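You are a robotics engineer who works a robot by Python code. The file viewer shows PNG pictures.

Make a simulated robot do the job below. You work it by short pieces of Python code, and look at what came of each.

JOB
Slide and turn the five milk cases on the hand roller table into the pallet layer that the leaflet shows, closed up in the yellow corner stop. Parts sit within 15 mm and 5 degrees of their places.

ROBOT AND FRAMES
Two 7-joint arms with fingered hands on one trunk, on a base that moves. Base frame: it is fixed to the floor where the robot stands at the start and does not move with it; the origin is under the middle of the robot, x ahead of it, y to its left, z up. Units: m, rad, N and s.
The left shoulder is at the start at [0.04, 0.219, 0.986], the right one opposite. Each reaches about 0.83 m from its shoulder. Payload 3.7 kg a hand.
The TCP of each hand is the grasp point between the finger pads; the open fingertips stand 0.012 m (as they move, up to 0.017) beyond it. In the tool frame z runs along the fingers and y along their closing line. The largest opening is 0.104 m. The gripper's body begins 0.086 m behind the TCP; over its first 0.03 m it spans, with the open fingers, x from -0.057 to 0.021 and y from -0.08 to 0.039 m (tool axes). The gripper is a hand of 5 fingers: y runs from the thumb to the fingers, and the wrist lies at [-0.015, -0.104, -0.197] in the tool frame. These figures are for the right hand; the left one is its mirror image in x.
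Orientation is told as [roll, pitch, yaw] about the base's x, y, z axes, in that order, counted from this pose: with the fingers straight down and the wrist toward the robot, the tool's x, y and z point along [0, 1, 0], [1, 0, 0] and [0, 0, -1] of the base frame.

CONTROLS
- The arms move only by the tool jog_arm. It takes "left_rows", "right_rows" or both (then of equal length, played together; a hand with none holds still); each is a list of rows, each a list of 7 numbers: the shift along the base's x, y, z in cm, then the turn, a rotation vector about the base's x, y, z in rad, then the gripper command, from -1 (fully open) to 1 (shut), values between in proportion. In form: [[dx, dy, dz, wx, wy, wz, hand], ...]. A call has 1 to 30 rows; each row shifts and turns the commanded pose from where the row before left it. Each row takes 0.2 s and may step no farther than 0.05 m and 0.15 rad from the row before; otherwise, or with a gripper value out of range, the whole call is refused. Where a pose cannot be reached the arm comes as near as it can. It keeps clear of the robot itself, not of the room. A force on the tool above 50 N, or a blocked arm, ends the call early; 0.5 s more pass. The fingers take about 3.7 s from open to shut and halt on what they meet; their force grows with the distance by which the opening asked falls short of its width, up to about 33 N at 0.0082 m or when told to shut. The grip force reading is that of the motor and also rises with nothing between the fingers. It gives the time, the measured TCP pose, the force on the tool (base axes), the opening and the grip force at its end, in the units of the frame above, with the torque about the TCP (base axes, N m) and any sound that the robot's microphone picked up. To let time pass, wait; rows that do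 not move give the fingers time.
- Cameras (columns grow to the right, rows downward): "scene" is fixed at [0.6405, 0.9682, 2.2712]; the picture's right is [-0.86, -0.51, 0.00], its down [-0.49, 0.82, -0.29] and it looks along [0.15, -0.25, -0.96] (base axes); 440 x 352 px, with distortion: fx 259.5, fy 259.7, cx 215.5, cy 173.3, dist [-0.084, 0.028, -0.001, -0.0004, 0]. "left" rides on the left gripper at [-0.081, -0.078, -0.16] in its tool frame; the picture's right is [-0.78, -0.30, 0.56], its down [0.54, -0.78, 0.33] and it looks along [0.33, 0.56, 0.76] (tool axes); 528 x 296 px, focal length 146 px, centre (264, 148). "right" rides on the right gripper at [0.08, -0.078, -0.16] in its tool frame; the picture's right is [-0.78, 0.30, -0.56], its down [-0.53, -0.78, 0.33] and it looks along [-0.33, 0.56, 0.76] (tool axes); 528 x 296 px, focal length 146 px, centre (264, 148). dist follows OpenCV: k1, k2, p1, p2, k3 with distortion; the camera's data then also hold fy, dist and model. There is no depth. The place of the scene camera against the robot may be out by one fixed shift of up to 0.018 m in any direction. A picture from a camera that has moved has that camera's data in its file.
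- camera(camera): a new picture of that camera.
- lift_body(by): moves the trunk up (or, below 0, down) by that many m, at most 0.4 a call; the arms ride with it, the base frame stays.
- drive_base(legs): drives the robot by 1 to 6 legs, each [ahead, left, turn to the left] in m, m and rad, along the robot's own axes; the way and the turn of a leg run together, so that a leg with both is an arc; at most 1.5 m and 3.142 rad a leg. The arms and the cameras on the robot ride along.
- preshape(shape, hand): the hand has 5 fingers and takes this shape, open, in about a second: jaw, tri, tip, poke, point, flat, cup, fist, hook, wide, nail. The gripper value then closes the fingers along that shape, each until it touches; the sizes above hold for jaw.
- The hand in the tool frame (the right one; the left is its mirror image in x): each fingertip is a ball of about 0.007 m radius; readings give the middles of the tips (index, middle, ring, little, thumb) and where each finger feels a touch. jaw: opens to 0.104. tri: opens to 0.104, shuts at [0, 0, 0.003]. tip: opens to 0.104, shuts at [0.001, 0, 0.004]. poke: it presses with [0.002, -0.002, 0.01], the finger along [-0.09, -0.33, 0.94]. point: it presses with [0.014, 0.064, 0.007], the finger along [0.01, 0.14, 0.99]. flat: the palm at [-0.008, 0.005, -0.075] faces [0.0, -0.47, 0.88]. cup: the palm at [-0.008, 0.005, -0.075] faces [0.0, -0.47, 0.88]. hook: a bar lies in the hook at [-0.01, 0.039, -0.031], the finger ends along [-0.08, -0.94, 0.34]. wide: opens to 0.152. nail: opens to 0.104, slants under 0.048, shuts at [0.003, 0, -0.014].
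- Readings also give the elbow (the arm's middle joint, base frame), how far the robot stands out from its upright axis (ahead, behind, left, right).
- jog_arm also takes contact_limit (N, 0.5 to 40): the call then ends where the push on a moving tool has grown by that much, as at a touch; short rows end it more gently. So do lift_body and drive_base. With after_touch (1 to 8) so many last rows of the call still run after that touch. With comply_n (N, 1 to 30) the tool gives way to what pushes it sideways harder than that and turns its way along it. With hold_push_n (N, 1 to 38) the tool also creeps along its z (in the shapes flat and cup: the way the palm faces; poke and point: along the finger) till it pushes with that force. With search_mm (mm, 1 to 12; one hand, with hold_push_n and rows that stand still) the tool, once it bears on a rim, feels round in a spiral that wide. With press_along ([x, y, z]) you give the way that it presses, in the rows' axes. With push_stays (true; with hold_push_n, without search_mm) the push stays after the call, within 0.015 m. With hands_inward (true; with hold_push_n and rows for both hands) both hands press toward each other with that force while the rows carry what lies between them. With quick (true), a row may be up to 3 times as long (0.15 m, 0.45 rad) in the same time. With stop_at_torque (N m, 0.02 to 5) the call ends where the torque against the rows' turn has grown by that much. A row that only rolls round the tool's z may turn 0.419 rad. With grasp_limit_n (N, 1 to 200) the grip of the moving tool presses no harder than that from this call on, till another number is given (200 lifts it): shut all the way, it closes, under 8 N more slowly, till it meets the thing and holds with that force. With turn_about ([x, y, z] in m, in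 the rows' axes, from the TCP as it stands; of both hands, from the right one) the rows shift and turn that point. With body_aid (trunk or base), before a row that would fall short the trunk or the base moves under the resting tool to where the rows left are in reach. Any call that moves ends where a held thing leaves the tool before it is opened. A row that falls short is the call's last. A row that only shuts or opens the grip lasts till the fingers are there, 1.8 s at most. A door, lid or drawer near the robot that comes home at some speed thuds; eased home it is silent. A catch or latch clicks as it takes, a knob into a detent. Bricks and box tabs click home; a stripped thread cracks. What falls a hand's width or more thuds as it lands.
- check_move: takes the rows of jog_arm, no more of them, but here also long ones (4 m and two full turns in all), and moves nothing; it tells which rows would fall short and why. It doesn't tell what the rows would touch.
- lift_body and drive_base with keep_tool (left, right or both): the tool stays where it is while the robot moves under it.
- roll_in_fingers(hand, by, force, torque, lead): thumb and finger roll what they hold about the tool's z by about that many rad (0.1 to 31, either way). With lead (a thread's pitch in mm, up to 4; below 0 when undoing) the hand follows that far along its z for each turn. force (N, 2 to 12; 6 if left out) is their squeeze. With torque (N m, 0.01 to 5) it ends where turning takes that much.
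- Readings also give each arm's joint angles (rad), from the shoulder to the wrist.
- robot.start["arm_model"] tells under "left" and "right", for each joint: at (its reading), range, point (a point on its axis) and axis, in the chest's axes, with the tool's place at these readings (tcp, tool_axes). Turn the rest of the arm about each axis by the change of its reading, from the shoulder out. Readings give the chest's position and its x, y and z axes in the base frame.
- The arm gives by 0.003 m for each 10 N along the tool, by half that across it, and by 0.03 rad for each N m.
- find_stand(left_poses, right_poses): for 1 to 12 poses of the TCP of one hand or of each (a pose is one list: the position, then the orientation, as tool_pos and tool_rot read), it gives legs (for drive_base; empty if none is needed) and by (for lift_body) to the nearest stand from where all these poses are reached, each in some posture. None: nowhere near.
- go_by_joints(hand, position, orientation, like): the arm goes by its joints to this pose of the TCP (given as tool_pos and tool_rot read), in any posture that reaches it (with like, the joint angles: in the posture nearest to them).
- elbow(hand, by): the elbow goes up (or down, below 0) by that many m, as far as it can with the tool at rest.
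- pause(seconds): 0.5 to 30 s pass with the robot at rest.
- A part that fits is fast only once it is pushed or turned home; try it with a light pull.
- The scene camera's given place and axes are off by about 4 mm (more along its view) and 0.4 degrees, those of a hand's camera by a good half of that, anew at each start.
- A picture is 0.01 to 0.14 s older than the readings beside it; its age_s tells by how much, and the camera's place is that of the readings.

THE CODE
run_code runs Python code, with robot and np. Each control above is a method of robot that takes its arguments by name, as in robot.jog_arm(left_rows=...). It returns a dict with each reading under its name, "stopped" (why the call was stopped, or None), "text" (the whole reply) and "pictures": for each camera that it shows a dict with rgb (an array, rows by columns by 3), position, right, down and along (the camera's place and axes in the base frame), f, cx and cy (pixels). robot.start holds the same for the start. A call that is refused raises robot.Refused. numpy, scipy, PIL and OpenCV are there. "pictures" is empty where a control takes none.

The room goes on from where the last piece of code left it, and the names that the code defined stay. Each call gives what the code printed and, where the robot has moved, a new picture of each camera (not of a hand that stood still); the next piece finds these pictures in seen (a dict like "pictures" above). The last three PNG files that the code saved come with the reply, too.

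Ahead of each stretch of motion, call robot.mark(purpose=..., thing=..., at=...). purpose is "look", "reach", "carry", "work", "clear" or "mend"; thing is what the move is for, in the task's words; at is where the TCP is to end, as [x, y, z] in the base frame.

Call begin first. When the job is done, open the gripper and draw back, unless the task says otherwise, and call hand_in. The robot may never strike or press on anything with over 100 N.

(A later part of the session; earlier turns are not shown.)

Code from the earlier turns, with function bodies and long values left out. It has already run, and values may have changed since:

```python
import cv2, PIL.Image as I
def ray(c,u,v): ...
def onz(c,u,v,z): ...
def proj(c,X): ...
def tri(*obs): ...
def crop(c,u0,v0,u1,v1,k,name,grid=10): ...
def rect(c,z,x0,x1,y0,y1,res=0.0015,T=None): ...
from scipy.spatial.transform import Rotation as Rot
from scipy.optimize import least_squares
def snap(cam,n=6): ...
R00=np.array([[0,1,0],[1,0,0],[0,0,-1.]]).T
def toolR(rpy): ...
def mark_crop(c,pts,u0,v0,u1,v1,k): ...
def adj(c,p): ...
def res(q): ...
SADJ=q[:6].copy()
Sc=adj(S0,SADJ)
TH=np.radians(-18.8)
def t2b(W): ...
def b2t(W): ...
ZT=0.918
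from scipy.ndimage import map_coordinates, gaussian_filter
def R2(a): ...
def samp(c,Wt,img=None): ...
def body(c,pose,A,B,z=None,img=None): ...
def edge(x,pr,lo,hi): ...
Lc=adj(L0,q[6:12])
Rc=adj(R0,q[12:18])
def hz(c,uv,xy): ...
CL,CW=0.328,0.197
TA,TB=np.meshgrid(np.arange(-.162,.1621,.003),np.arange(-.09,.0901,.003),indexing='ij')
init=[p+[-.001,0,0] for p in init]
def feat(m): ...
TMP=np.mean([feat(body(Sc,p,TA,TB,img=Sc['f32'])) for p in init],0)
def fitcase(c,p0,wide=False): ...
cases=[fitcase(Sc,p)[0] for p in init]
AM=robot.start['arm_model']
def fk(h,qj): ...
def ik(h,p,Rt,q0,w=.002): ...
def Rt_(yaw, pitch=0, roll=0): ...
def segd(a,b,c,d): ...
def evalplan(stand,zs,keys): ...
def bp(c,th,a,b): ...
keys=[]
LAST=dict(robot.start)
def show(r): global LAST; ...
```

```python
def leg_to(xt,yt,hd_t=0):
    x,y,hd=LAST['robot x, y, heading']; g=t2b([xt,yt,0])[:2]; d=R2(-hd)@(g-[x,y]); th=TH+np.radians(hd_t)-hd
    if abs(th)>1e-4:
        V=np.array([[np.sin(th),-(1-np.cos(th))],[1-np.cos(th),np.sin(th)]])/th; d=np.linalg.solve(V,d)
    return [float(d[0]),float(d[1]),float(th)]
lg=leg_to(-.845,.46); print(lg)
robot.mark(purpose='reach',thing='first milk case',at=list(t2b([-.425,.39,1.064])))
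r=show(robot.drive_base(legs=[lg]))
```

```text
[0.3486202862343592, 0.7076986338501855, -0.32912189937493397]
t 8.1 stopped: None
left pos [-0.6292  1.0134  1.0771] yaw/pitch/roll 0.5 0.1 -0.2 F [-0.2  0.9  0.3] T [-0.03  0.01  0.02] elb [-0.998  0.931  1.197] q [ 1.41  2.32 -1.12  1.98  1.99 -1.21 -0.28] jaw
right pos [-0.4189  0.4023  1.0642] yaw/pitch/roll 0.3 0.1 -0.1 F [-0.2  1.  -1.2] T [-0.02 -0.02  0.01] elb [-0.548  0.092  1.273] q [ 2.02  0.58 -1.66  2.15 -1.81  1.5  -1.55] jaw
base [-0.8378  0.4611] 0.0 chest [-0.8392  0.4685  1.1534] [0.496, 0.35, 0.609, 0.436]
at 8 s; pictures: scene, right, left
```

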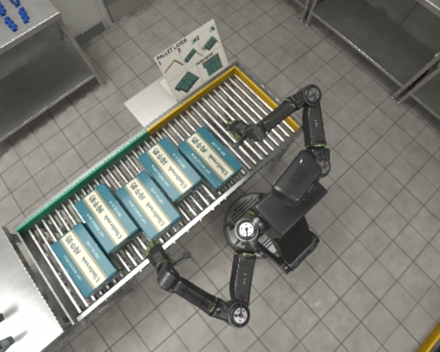

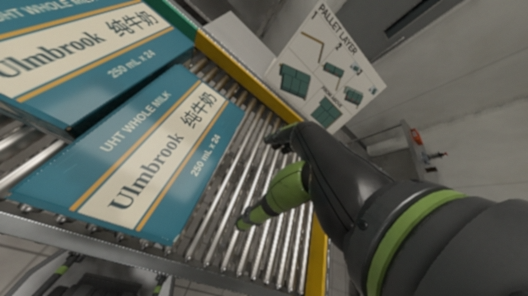

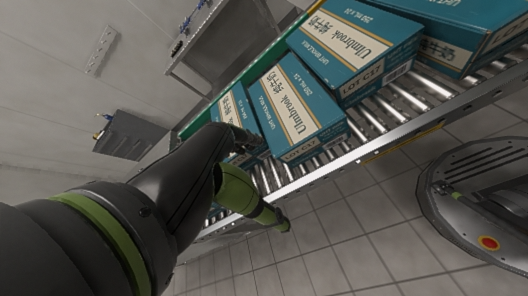

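```python
ZR=0.81
def box_edges(p):
    cs=np.array([[1,1],[1,-1],[-1,-1],[-1,1]])*[CL/2,CW/2]@R2(p[2]).T+p[:2]; E=[]
    for i in range(4):
        a,b=cs[i],cs[(i+1)%4]; E+=[([*a,ZT],[*b,ZT]),([*a,ZT],[*a,ZR])]
    return E
RAIL=[([0,0,.868],[0,1.55,.868]),([0,0,.868],[-.567,0,.868]),([-.586,-.04,.805],[-.586,1.55,.805])]
def overlay(c,k=3,E=None,box=None):
    E=E if E is not None else sum([box_edges(p) for p in cases],[])+RAIL
    im=cv2.resize(c['rgb'],None,fx=k,fy=k,interpolation=cv2.INTER_CUBIC).copy()
    for a,b in E:
        W=t2b(np.linspace(a,b,30)); ok=(W-c['position'])@c['along']>.03
        uv=(proj(c,W[ok])+.5)*k
        if len(uv)>1: cv2.polylines(im,[uv.astype(np.int32)],False,(255,0,0),1)
    if box: im=im[box[1]*k:box[3]*k,box[0]*k:box[2]*k]
    return im
R1=snap('right');L1=snap('left')
I.fromarray(overlay(R1)).save('a.png');I.fromarray(overlay(L1)).save('b.png')
src=np.float32([[320,-3],[387,87],[329,138],[262,78]]); Hm=cv2.getPerspectiveTransform(src,np.float32([[50,50],[1150,50],[1150,900],[50,900]]))
I.fromarray(cv2.warpPerspective(R1['rgb'],Hm,(1200,950),flags=cv2.INTER_CUBIC)).save('c.png')
```

```text
at 8 s; pictures: a.png, b.png, c.png
```

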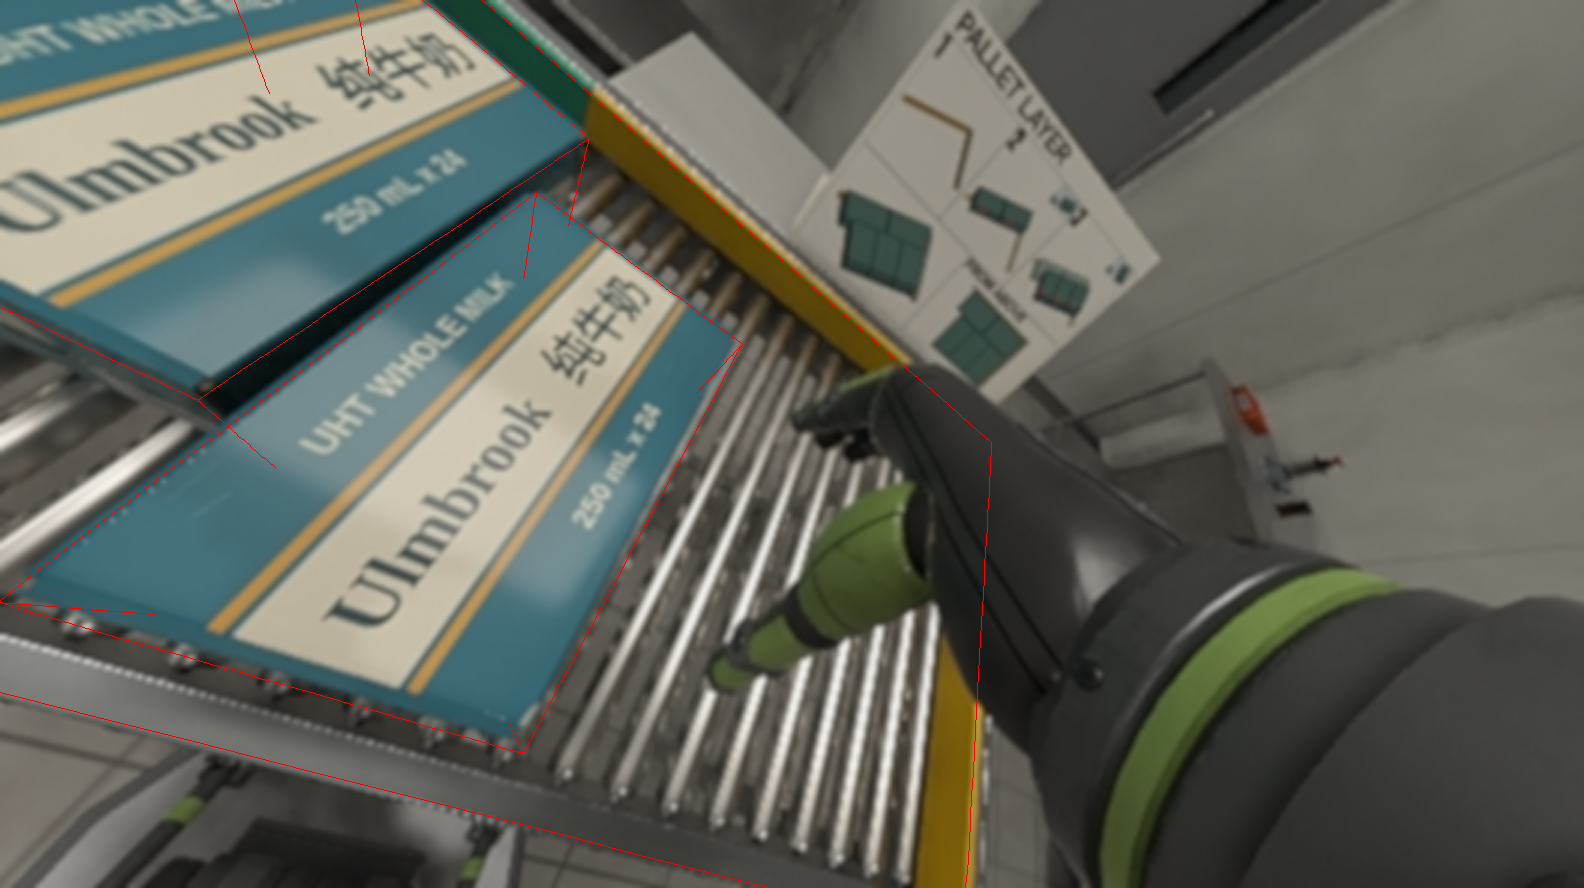

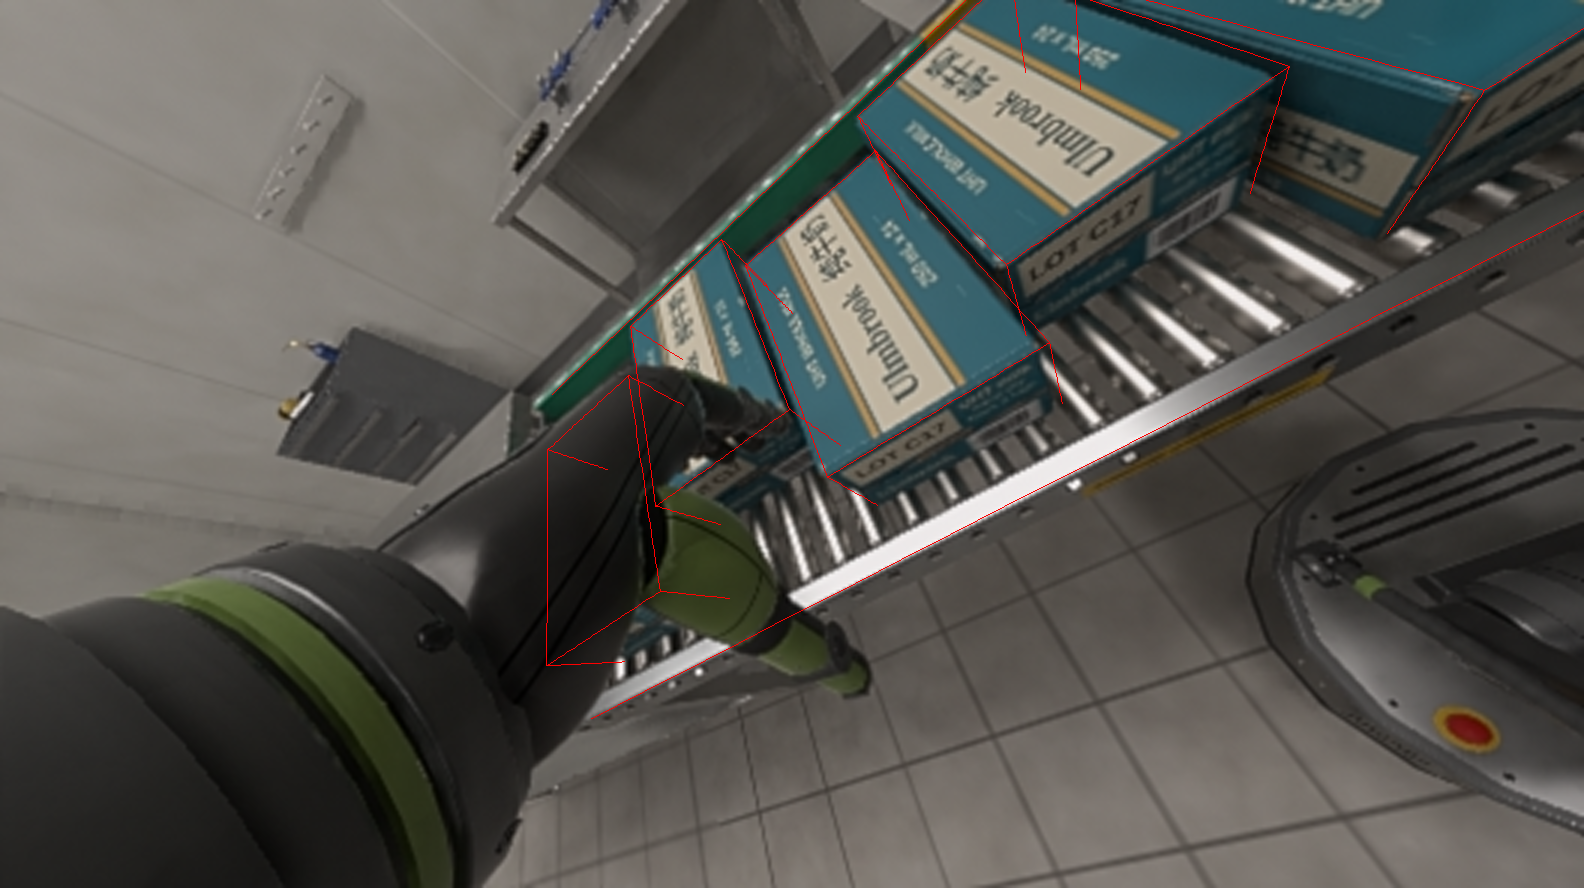

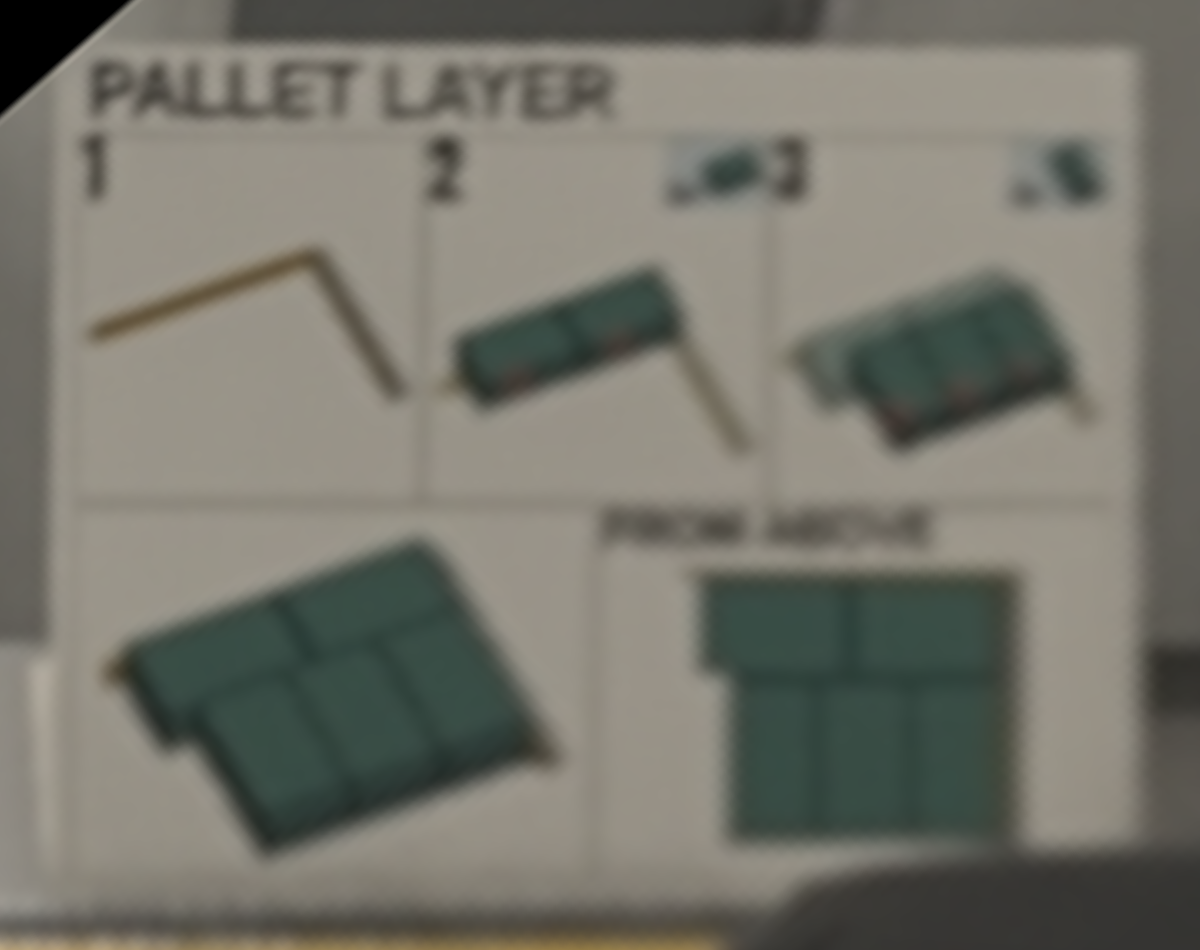

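```python
robot.mark(purpose='reach',thing='first milk case',at=list(t2b([-.26,.39,.84])))
r=robot.preshape(shape='fist',hand='left')
r=show(robot.preshape(shape='fist',hand='right'))
print(r['left_fingertips'],r['right_fingertips'],r['left_finger_gap'])
S2=snap('scene');R2_=snap('right');L2=snap('left')
crop(S2,130,80,330,300,6,'a.png',0)
crop(R2_,200,90,400,260,6,'b.png',0)
```

```text
t 11.3 stopped: None
left pos [-0.6294  1.0132  1.0778] yaw/pitch/roll 0.4 -0.1 -0.1 F [ 0.3 -0.3 -0.5] T [-0.03 -0.01 -0.02] elb [-0.998  0.931  1.197] q [ 1.41  2.32 -1.11  1.99  1.99 -1.21 -0.28] fist
right pos [-0.4177  0.4017  1.0648] yaw/pitch/roll 0.3 0.1 0.0 F [ 0.2  1.2 -0.5] T [-0.03  0.01 -0.01] elb [-0.549  0.091  1.275] q [ 2.02  0.58 -1.66  2.15 -1.81  1.5  -1.55] fist
base [-0.8378  0.4611] 0.0 chest [-0.8394  0.4679  1.1534] [0.462, 0.351, 0.608, 0.437]
[[-0.0067, -0.0042, -0.0582], [0.0097, -0.0066, -0.057], [0.0257, -0.0099, -0.0628], [0.0363, -0.0101, -0.0668], [-0.0203, 0.018, -0.0189]] [[0.0055, -0.0064, -0.054], [-0.0092, -0.0075, -0.0521], [-0.0252, -0.0103, -0.0608], [-0.0371, -0.0115, -0.0616], [0.0202, 0.0209, -0.0203]] 0.0
at 11 s; pictures: scene, right, left, a.png, b.png
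```

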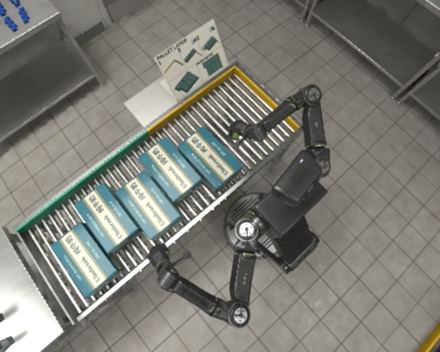

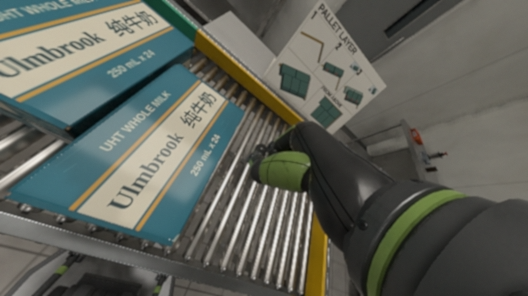

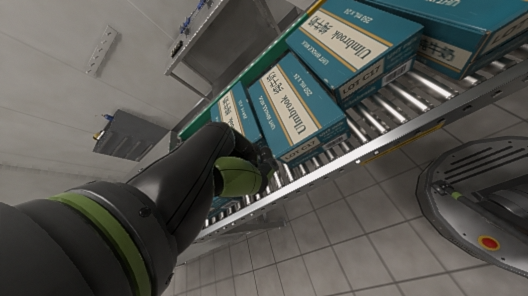

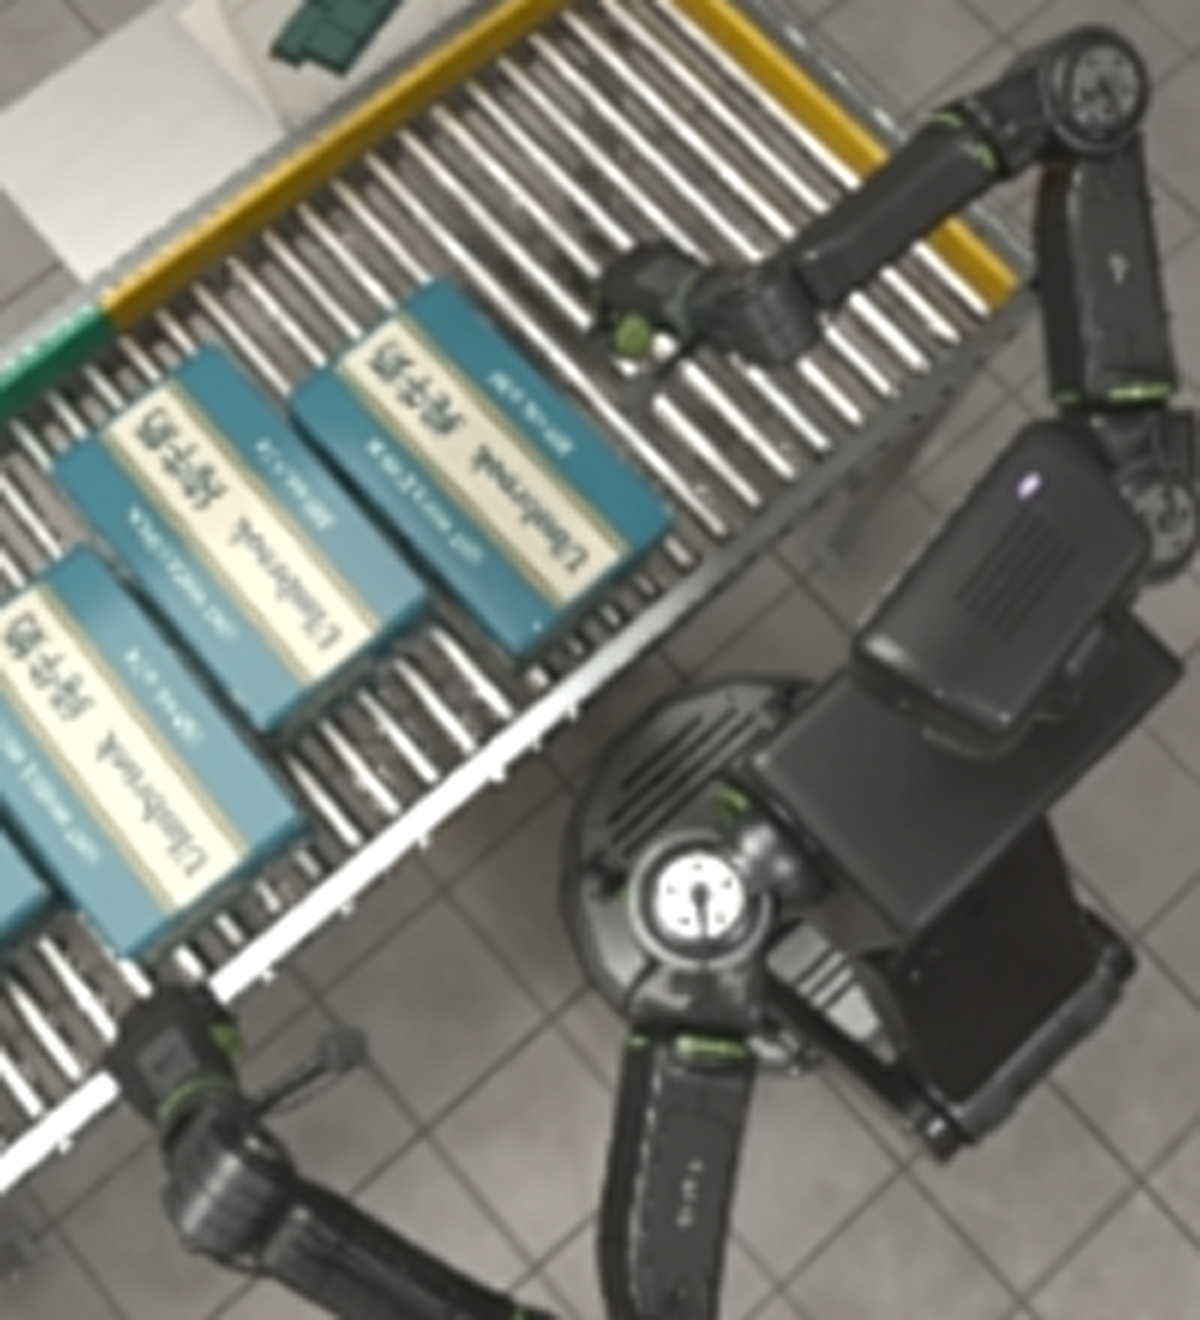

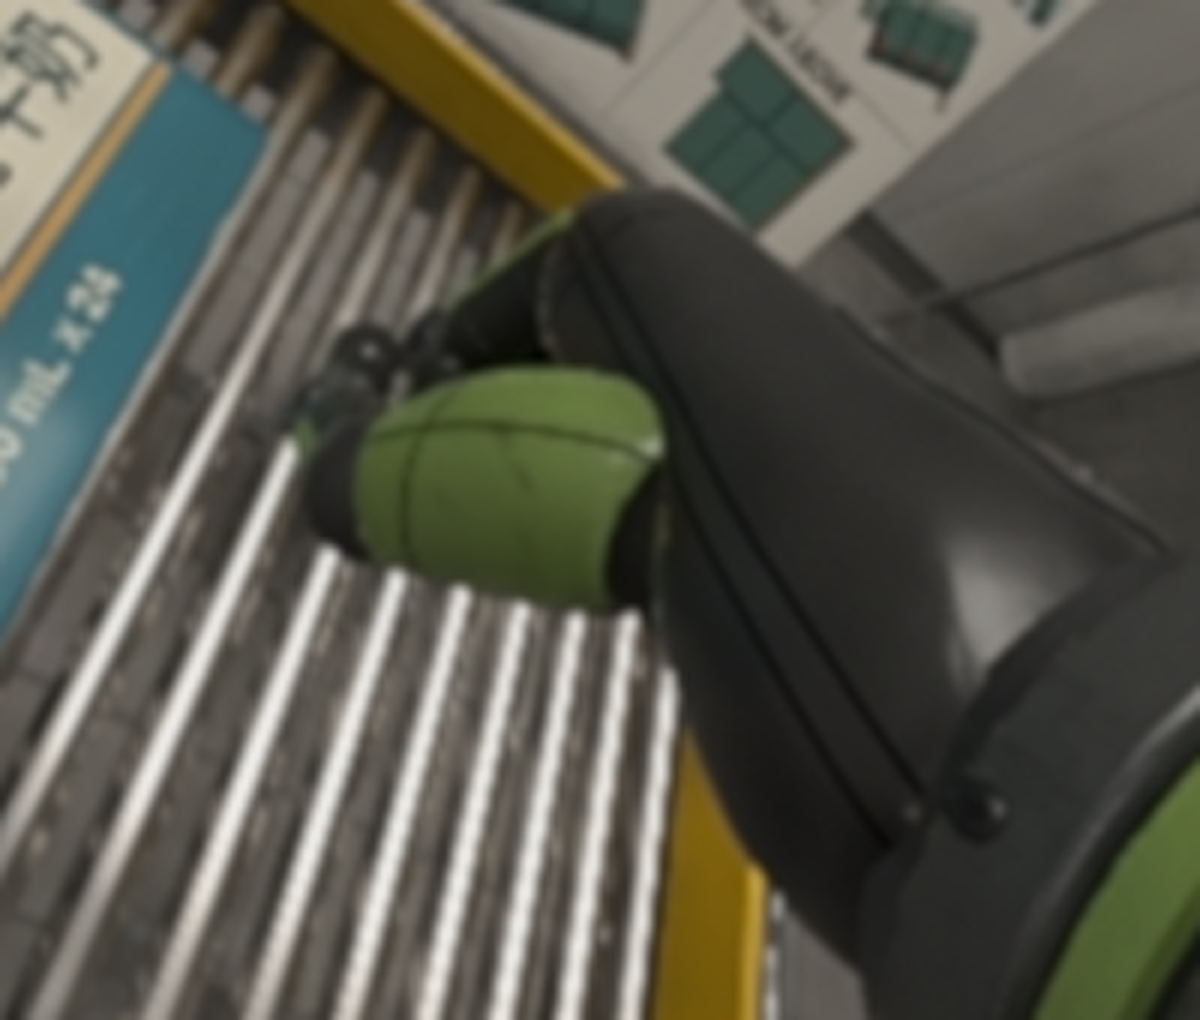

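```python
from scipy.interpolate import PchipInterpolator
RZ=Rot.from_euler('z',TH)
def meas(h,r=None):
    r=r or LAST; rp=np.degrees(r[h+'_tool_rot'])
    return np.r_[b2t(r[h+'_tool_pos']),rp[2]-np.degrees(TH),-rp[1],rp[0]]
CMD={h:meas(h) for h in('left','right')}
def full(k): return np.r_[k,np.zeros(6-len(k))]
def path(p0,wps,n,ts=None,ease=.6):
    W=np.array([p0]+[full(w) for w in wps])
    if ts is None:
        d=np.linalg.norm(np.diff(W[:,:3],axis=0),axis=1)+1e-4; ts=np.r_[0,np.cumsum(d)]/d.sum()
    else: ts=np.r_[0,ts]
    u=np.arange(1,n+1)/n; u=u-ease*np.sin(2*np.pi*u)/(2*np.pi)
    return PchipInterpolator(ts,W)(u)
GRIP={'left':-1.,'right':-1.}
def rows(p0,Ps,g=-1.):
    out=[];a=p0
    for b in Ps:
        b=full(b); d=RZ.apply(b[:3]-a[:3])*100
        w=RZ.apply(Rot.from_matrix(Rt_(*b[3:])@Rt_(*a[3:]).T).as_rotvec())
        out.append([*map(float,d),*map(float,w),g]); a=b
    return out
def mk(L=None,R=None):
    kw={}
    if L is not None: kw['left_rows']=rows(CMD['left'],L,GRIP['left'])
    if R is not None: kw['right_rows']=rows(CMD['right'],R,GRIP['right'])
    return kw
def chk(L=None,R=None):
    kw=mk(L,R)
    for k,v in kw.items(): v=np.array(v); print(k,len(v),'max step',np.linalg.norm(v[:,:3],axis=1).max().round(2),np.linalg.norm(v[:,3:6],axis=1).max().round(3))
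    print(robot.check_move(**kw)['text'])
def go(L=None,R=None,**o):
    r=robot.jog_arm(**mk(L,R),**o); show(r)
    for h,Pp in(('left',L),('right',R)):
        if Pp is not None:
            print(h,'miss',(meas(h)-full(Pp[-1])).round(4))
            CMD[h]=full(Pp[-1]) if not r['stopped'] else meas(h)
    return r
# fist outline (right hand) as circles x,y,r
FC=np.array([[.02,.021,.008],[.017,-.005,.011],[.003,-.025,.017],[.006,.029,.011],[-.011,.030,.011],[-.028,.029,.011],[-.045,.024,.011],[-.04,-.02,.016]])
def touch(h,c,th,a,side,yaw,ref,gap=0,z=.835,half=None):
    """fist on the face with outward normal side*y_body; circle ref at body x=a"""
    half=CW/2 if half is None else half
    F=FC.copy()
    if h=='left': F[:,0]*=-1
    w=F[:,:2]@Rt_(yaw)[:2,:2].T; bb=w@R2(np.radians(th))
    b=side*(half+gap+np.max(-side*bb[:,1]+F[:,2]))
    return np.r_[bp(c,th,a-bb[ref,0],b),z,yaw,0,0]
def c1(s):
    th=1+62*s; t=np.radians(th); ym=CL/2*np.sin(t)+CW/2*np.cos(t)
    return np.array([-.3733+.025*s,0.622-ym-.012*s]),th
def c1h(s):
    c,th=c1(s); return touch('left',c,th,-.132,1,-90+45*s,5),touch('right',c,th,.105-.005*s,-1,25*s,2)
Lst=touch('left',cases[0][:2],1,-.132,1,-90,5,gap=.014); Rst=c1h(0)[1]-[0,.004,0,0,0,0]
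print(Lst,Rst,c1h(1))
LA=path(CMD['left'],[[-.56,.76,.985,-70],Lst+[0,.012,.06,2,0,0],Lst],20,[.58,.83,1])
RA=path(CMD['right'],[[-.28,.385,.975,0],Rst+[-.003,-.006,.06,0,0,0],Rst],20,[.58,.83,1])
ss=np.linspace(0,1,9)
chk(list(LA)+[c1h(s)[0] for s in ss],list(RA)+[c1h(s)[1] for s in ss])
```

```text
[ -0.5355   0.681    0.835  -90.       0.       0.    ] [-0.2412  0.3924  0.835   0.      0.      0.    ] (array([ -0.5465,   0.3522,   0.835 , -45.    ,   0.    ,   0.    ]), array([-0.1761,  0.4637,  0.835 , 25.    ,  0.    ,  0.    ]))
left_rows 29 max step 4.68 0.148
right_rows 29 max step 2.65 0.055
every row is in reach
left fingertips at the last pose, as now bent (base frame): [[0.694, 0.444, 0.893], [0.708, 0.453, 0.892], [0.72, 0.462, 0.898], [0.731, 0.468, 0.902], [0.692, 0.417, 0.854]]
right fingertips at the last pose, as now bent (base frame): [[1.081, 0.434, 0.89], [1.081, 0.419, 0.888], [1.081, 0.403, 0.897], [1.081, 0.391, 0.898], [1.107, 0.451, 0.856]]
at 11 s; pictures: scene
```

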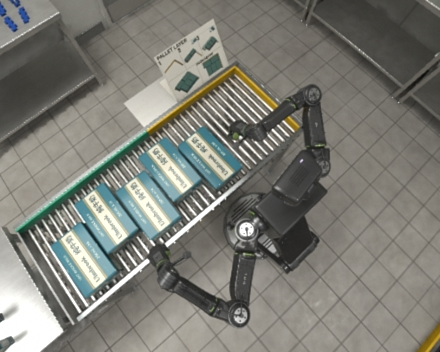

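```python
robot.mark(purpose='reach',thing='first milk case',at=list(t2b(Lst[:3])))
r=go(LA,RA); print(r['text'])
```

```text
t 16.4 stopped: None
left pos [-0.5362  0.6791  0.8357] yaw/pitch/roll -89.9 -0.1 -0.1 F [0.2 0.2 0. ] T [ 0.   -0.01 -0.02] elb [-0.714  0.989  1.117] q [ 1.16  1.33 -1.57  2.18  1.78 -0.85 -0.94] fist
right pos [-0.2426  0.3917  0.8349] yaw/pitch/roll -0.2 -0.1 -0.1 F [0.5 0.2 0.2] T [-0.   -0.02  0.05] elb [-0.5    0.142  1.131] q [ 1.52  0.4  -1.9   1.46 -2.26  1.   -1.75] fist
base [-0.8377  0.4611] 0.0 chest [-0.8369  0.4656  1.153 ] [0.639, 0.349, 0.59, 0.397]
   left joints allow a turn about the tool's z of [3.142, -0.873]
   right joints allow a turn about the tool's z of [1.571, -0.698]
left miss [-0.0007 -0.0019  0.0007  0.0526 -0.1146 -0.0573]
right miss [-0.0014 -0.0007 -0.0001 -0.1649 -0.0573 -0.1146]
time_s: 16.4
left_tool_pos: [0.8178, 0.7496, 0.8357]
left_tool_rot: [-0.001, 0.002, -1.898]
left_force: [0.2, 0.1, 0.0]
left_ft_torque: [0.0, -0.01, -0.02]
left_finger_gap: 0.0
left_gripper_force: 0.1
left_shape: fist
left_fingertips: [[-0.0067, -0.0042, -0.0582], [0.0097, -0.0066, -0.057], [0.0257, -0.0099, -0.0628], [0.0363, -0.0101, -0.0668], [-0.0203, 0.018, -0.0189]]
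left_joint angles: [1.164, 1.328, -1.571, 2.183, 1.78, -0.85, -0.937]
left_elbow: [0.7492, 1.1002, 1.1168]
right_tool_pos: [1.0031, 0.3829, 0.8349]
right_tool_rot: [-0.002, 0.001, -0.331]
right_force: [0.5, 0.0, 0.2]
right_ft_torque: [-0.01, -0.02, 0.05]
right_finger_gap: 0.0001
right_gripper_force: 0.0
right_shape: fist
right_fingertips: [[0.0061, -0.0048, -0.0584], [-0.0094, -0.0074, -0.057], [-0.025, -0.0104, -0.0631], [-0.0376, -0.0085, -0.0672], [0.02, 0.0179, -0.0189]]
right_joint angles: [1.525, 0.396, -1.899, 1.456, -2.255, 1.0, -1.752]
right_elbow: [0.6792, 0.2293, 1.1311]
left joints allow a turn about the tool's z of: [3.142, -0.873]
right joints allow a turn about the tool's z of: [1.571, -0.698]
trunk travel left (down, up): [-0.391, 0.08]
robot x, y, heading: [0.4621, 0.6404, -0.328]
stands out: [0.639, 0.349, 0.59, 0.397]
chest position: [0.4643, 0.6444, 1.153]
chest axes: [[0.9483, -0.3174, -0.0019], [0.3174, 0.9483, -0.0011], [0.0022, 0.0004, 1.0]]
at 16 s; pictures: scene, right, left
```

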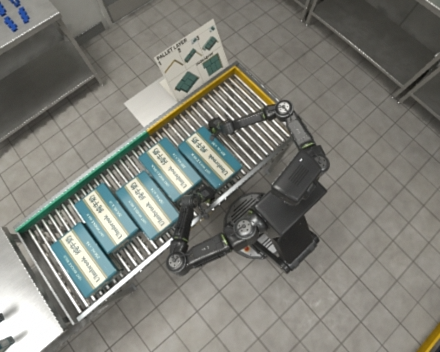

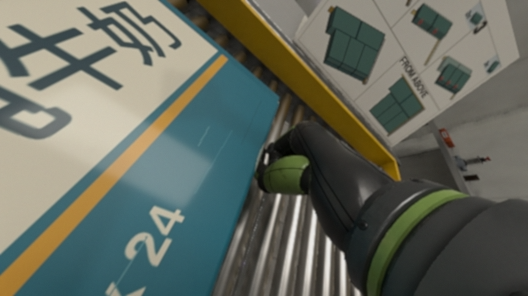

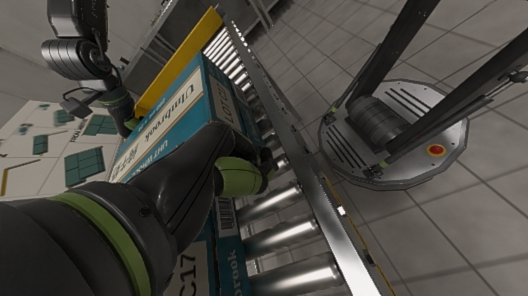

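```python
def look(idx=None,guess=None,name='top.png',y0=-.12,y1=1.0):
    global SN
    SN=adj(snap('scene',4),SADJ)
    for i in range(5):
        if idx is not None and i not in idx: continue
        g=guess.get(i) if guess else None
        p,qq=fitcase(SN,cases[i] if g is None else g,wide=g is not None); cases[i]=p
        print('case',i+1,p[:2].round(4),round(np.degrees(p[2]),1),'fit',round(qq,2))
    im=rect(SN,ZT,-.72,.1,y0,y1,.001,t2b)
    for p in cases:
        cs=np.array([[1,1],[1,-1],[-1,-1],[-1,1]])*[CL/2,CW/2]@R2(p[2]).T+p[:2]
        cv2.polylines(im,[np.c_[(y1-cs[:,1])*1000,(.1-cs[:,0])*1000].round().astype(np.int32)],True,(255,0,0),1)
    cv2.polylines(im,[np.array([[0,100],[y1*1000,100],[y1*1000,667]],np.int32)],False,(255,0,255),1)
    I.fromarray(im).save(name)
ss=[0.0,.02,.06,.11,.17,.23,.29,.35,.39]
Lp=[c1h(s)[0] for s in ss];Rp=[c1h(s)[1] for s in ss]
Lp=[(CMD['left']*.6+Lp[0]*.4)]+Lp; Rp=[CMD['right']]+Rp
robot.mark(purpose='work',thing='first milk case',at=list(t2b(c1h(1)[0][:3])))
r=go(Lp,Rp)
c,th=c1(.39);print(c,th)
look([0,1],{0:[*c,np.radians(th)]})
```

```text
t 18.9 stopped: None
left pos [-0.5653  0.5201  0.8346] yaw/pitch/roll -72.2 1.8 0.2 F [-4.5 10.4  0.6] T [-0.79 -0.34  0.09] elb [-0.618  0.921  1.043] q [ 1.03  0.9  -1.56  2.43  0.82 -0.91  0.34] fist
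right pos [-0.1955  0.3875  0.834 ] yaw/pitch/roll 9.7 -0.2 1.0 F [  3.6 -11.8  -3.3] T [0.83 0.24 0.26] elb [-0.493  0.156  1.128] q [ 1.5   0.35 -1.87  1.2  -2.06  0.78 -2.15] fist
base [-0.8377  0.4611] 0.0 chest [-0.8357  0.4666  1.1531] [0.69, 0.349, 0.517, 0.387]
   left_touch [None, [0.0114, 0.0413, -0.0789], None, None, None]
   right_touch [None, None, None, None, [0.0248, -0.0253, -0.0734]]
   left joints allow a turn about the tool's z of [4.014, -0.349]
   right joints allow a turn about the tool's z of [1.222, -0.349]
left miss [-0.0002 -0.0005 -0.0004  0.207   1.7762  0.2292]
right miss [-0.0005 -0.0095 -0.001  -0.06   -0.2292  0.974 ]
[-0.3636  0.4584] 25.18
case 1 [-0.3652  0.4531] 22.9 fit 0.94
case 2 [-0.2837  0.741 ] -0.3 fit 1.0
at 19 s; pictures: scene, right, left, top.png
```

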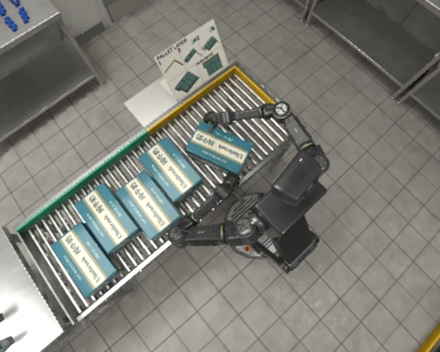

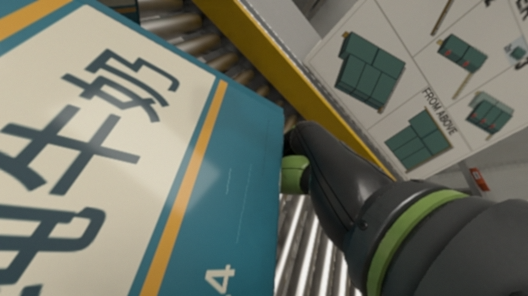

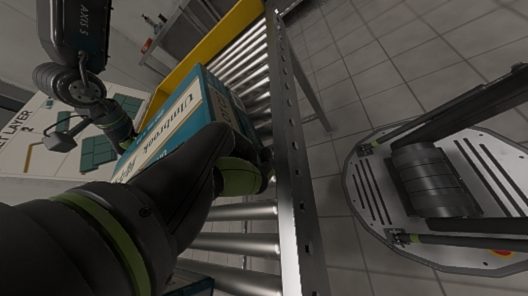

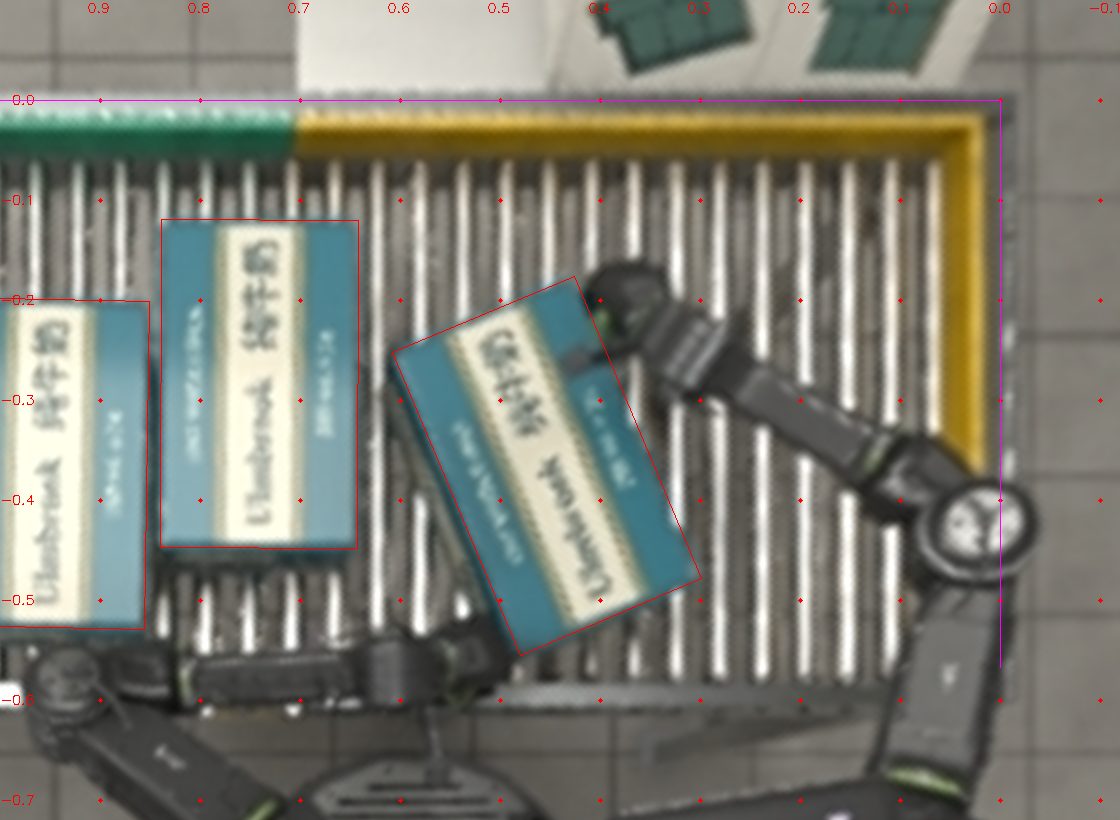

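```python
ss=[.43,.49,.56,.63,.70,.77,.84,.91,.97,1.02,1.05]
Lp=[c1h(s)[0] for s in ss];Rp=[c1h(s)[1] for s in ss]
t=robot.check_move(**mk(Lp,Rp))['text']; print(t[:200])
if t.startswith('every row'):
    r=go(Lp,Rp)
    c,th=c1(1.05);print(c,th)
    look([0,1,2],{0:[*c,np.radians(th)]})
```

```text
every row is in reach
left fingertips at the last pose, as now bent (base frame): [[0.696, 0.433, 0.893], [0.709, 0.443, 0.892], [0.721, 0.452, 0.898], [0.731, 0.458, 0.902], [0.694, 0.406, 0.854]]
ri
t 21.6 stopped: None
left pos [-0.5449  0.339   0.8353] yaw/pitch/roll -42.4 1.9 -0.1 F [-13.    5.1   0.1] T [-0.48 -1.03  0.26] elb [-0.551  0.701  0.958] q [ 0.91  0.11 -1.52  2.1   0.36 -1.53  1.05] fist
right pos [-0.1746  0.4635  0.838 ] yaw/pitch/roll 26.2 -0.7 1.2 F [11.9 -6.  -0.4] T [0.44 0.91 0.15] elb [-0.485  0.227  1.111] q [ 1.44  0.13 -1.78  0.86 -1.76  0.71 -2.72] fist
base [-0.8377  0.4611] 0.0 chest [-0.8364  0.4647  1.1525] [0.716, 0.349, 0.298, 0.316]
   left_touch [None, None, [0.0321, 0.0353, -0.08], None, None]
   right_touch [None, None, None, None, [0.0236, -0.0293, -0.0752]]
   left joints allow a turn about the tool's z of [2.269, -0.698]
   right joints allow a turn about the tool's z of [1.047, 0.0]
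left miss [-0.0033 -0.0037  0.0003  0.3008  1.8908 -0.0573]
right miss [ 0.0027 -0.0088  0.003  -0.0015 -0.6875  1.2032]
[-0.3471  0.4196] 66.10000000000001
case 1 [-0.3522  0.4143] 63.6 fit 0.91
case 2 [-0.2837  0.741 ] -0.3 fit 1.0
case 3 [-0.3635  0.9519] -1.0 fit 1.0
at 22 s; pictures: scene, right, left, top.png
```

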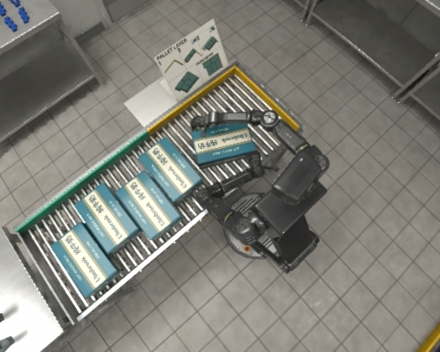

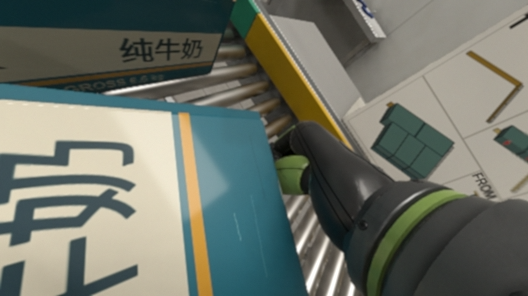

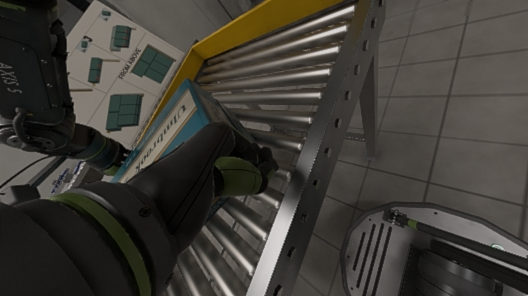

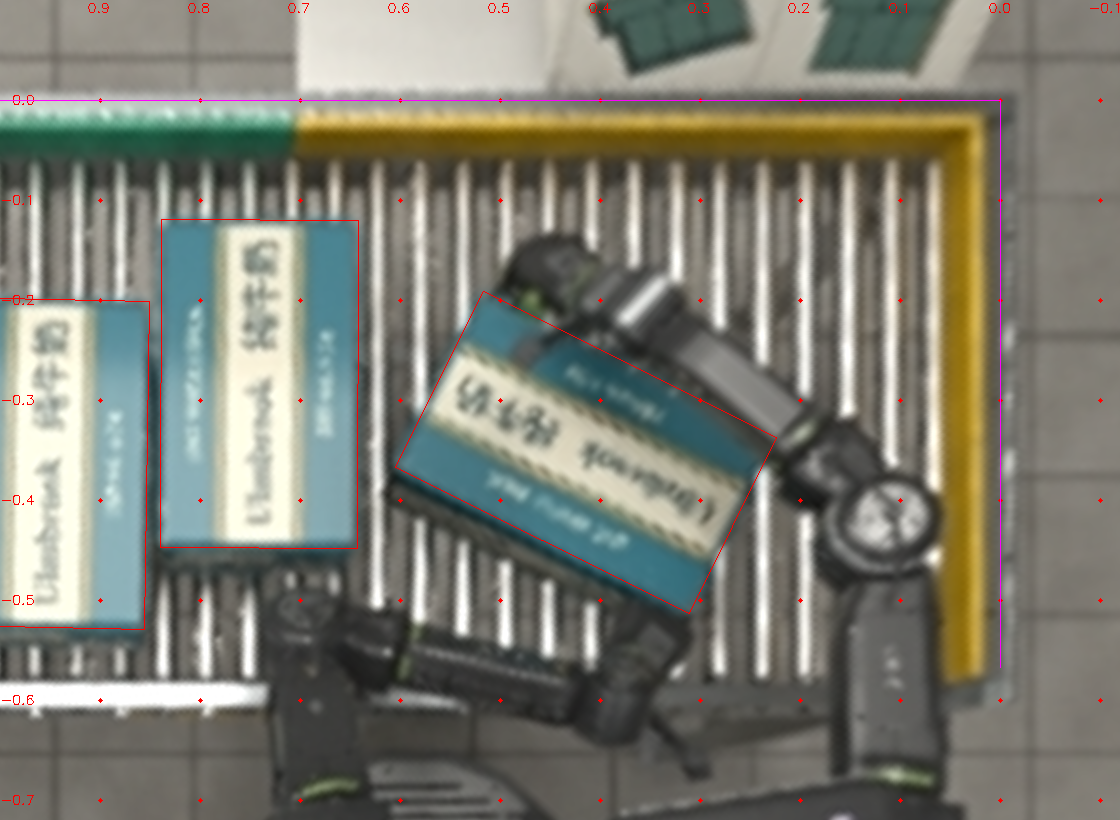

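```python
l0=CMD['left']
Lp=path(l0,[l0,l0+[.112,-.062,0,8,0,0]],20,[.28,1],ease=.5)
Rp=path(CMD['right'],[[-.174,.455,.865,22],[-.178,.445,.94,17],[-.215,.425,.975,9],[-.27,.41,.975,2]],20,[.1,.32,.6,1],ease=.5)
chk(Lp,Rp)
print(np.c_[Lp[:,:4],Rp[:,:4]])
```

```text
left_rows 20 max step 1.42 0.015
right_rows 20 max step 2.11 0.04
every row is in reach
left fingertips at the last pose, as now bent (base frame): [[0.781, 0.337, 0.893], [0.793, 0.349, 0.892], [0.803, 0.36, 0.898], [0.813, 0.367, 0.902], [0.784, 0.311, 0.854]]
right fingertips at the last pose, as now bent (base frame): [[0.978, 0.415, 1.034], [0.972, 0.402, 1.033], [0.965, 0.387, 1.039], [0.962, 0.375, 1.043], [1.005, 0.422, 0.996]]
[[ -0.5416   0.3427   0.835  -42.75    -0.1761   0.4669   0.8424  25.0263]
 [ -0.5416   0.3427   0.835  -42.75    -0.1749   0.4614   0.8506  23.7607]
 [ -0.5416   0.3427   0.835  -42.75    -0.1741   0.4564   0.8605  22.4767]
 [ -0.5416   0.3427   0.835  -42.75    -0.1741   0.4533   0.8732  21.2983]
 [ -0.5416   0.3427   0.835  -42.75    -0.1745   0.4509   0.8906  20.1752]
 [ -0.5416   0.3427   0.835  -42.75    -0.1754   0.4489   0.9115  19.0608]
 [ -0.5416   0.3427   0.835  -42.7494  -0.177    0.4467   0.932   17.8054]
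 [ -0.5402   0.3419   0.835  -42.6464  -0.1798   0.443    0.9462  16.1149]
 [ -0.536    0.3396   0.835  -42.3508  -0.1877   0.4376   0.9588  13.9642]
 [ -0.5291   0.3358   0.835  -41.8579  -0.1994   0.4316   0.9691  11.6636]
 [ -0.5198   0.3306   0.835  -41.1892  -0.2114   0.4264   0.9746   9.5953]
 [ -0.5086   0.3244   0.835  -40.3889  -0.2213   0.4227   0.975    7.9852]
 [ -0.4963   0.3176   0.835  -39.5148  -0.2305   0.4195   0.975    6.5829]
 [ -0.4839   0.3107   0.835  -38.6275  -0.2389   0.4169   0.975    5.3942]
 [ -0.4721   0.3042   0.835  -37.78    -0.2463   0.4147   0.975    4.4286]
 [ -0.4613   0.2982   0.835  -37.0094  -0.2526   0.4131   0.975    3.6707]
 [ -0.4518   0.2929   0.835  -36.3328  -0.258    0.412    0.975    3.0889]
 [ -0.4436   0.2884   0.835  -35.7471  -0.2625   0.4111   0.975    2.6432]
 [ -0.4364   0.2844   0.835  -35.2311  -0.2664   0.4105   0.975    2.2927]
 [ -0.4296   0.2807   0.835  -34.75    -0.27     0.41     0.975    2.    ]]
at 22 s; pictures: scene
```

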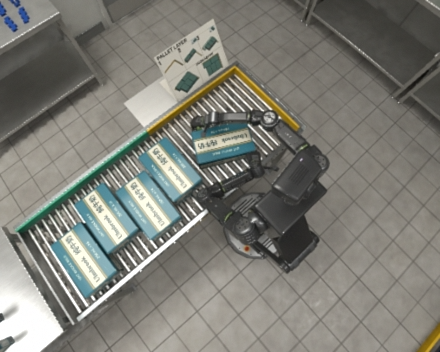

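```python
Rp=path(CMD['right'],[[-.171,.454,.86,22],[-.174,.444,.94,17],[-.215,.425,.975,9],[-.27,.41,.975,2]],20,[.1,.32,.6,1],ease=.5)
robot.mark(purpose='work',thing='first milk case',at=list(t2b(Lp[-1][:3])))
r=go(Lp,Rp)
look([0,1,2],{0:[-.29,.40,np.radians(86)]})
```

```text
t 26.1 stopped: None
left pos [-0.4382  0.2828  0.836 ] yaw/pitch/roll -34.5 3.4 -0.5 F [-16.1  14.1  -3.4] T [-1.05 -1.16  0.35] elb [-0.519  0.651  1.005] q [ 1.08 -0.04 -1.52  1.64  0.48 -1.31  1.09] fist
right pos [-0.2724  0.4101  0.9777] yaw/pitch/roll 2.1 0.2 -0.3 F [-0.7 -0.2 -0.6] T [ 0.01 -0.03  0.01] elb [-0.508  0.132  1.221] q [ 1.81  0.44 -1.83  1.64 -2.    1.17 -1.83] fist
base [-0.8379  0.4614] 0.0 chest [-0.8399  0.469   1.1543] [0.609, 0.351, 0.278, 0.404]
   left_touch [None, [0.0109, 0.0403, -0.0791], None, None, None]
   left joints allow a turn about the tool's z of [1.92, -0.698]
   right joints allow a turn about the tool's z of [1.92, -0.698]
left miss [-0.0086  0.0022  0.001   0.2649  3.3805 -0.5157]
right miss [-0.0024  0.0001  0.0027  0.1269  0.1719 -0.2865]
case 1 [-0.2616  0.3398] 62.9 fit 0.39
case 2 [-0.2837  0.741 ] -0.3 fit 1.0
case 3 [-0.3635  0.9519] -1.0 fit 1.0
at 26 s; pictures: scene, right, left, top.png
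```

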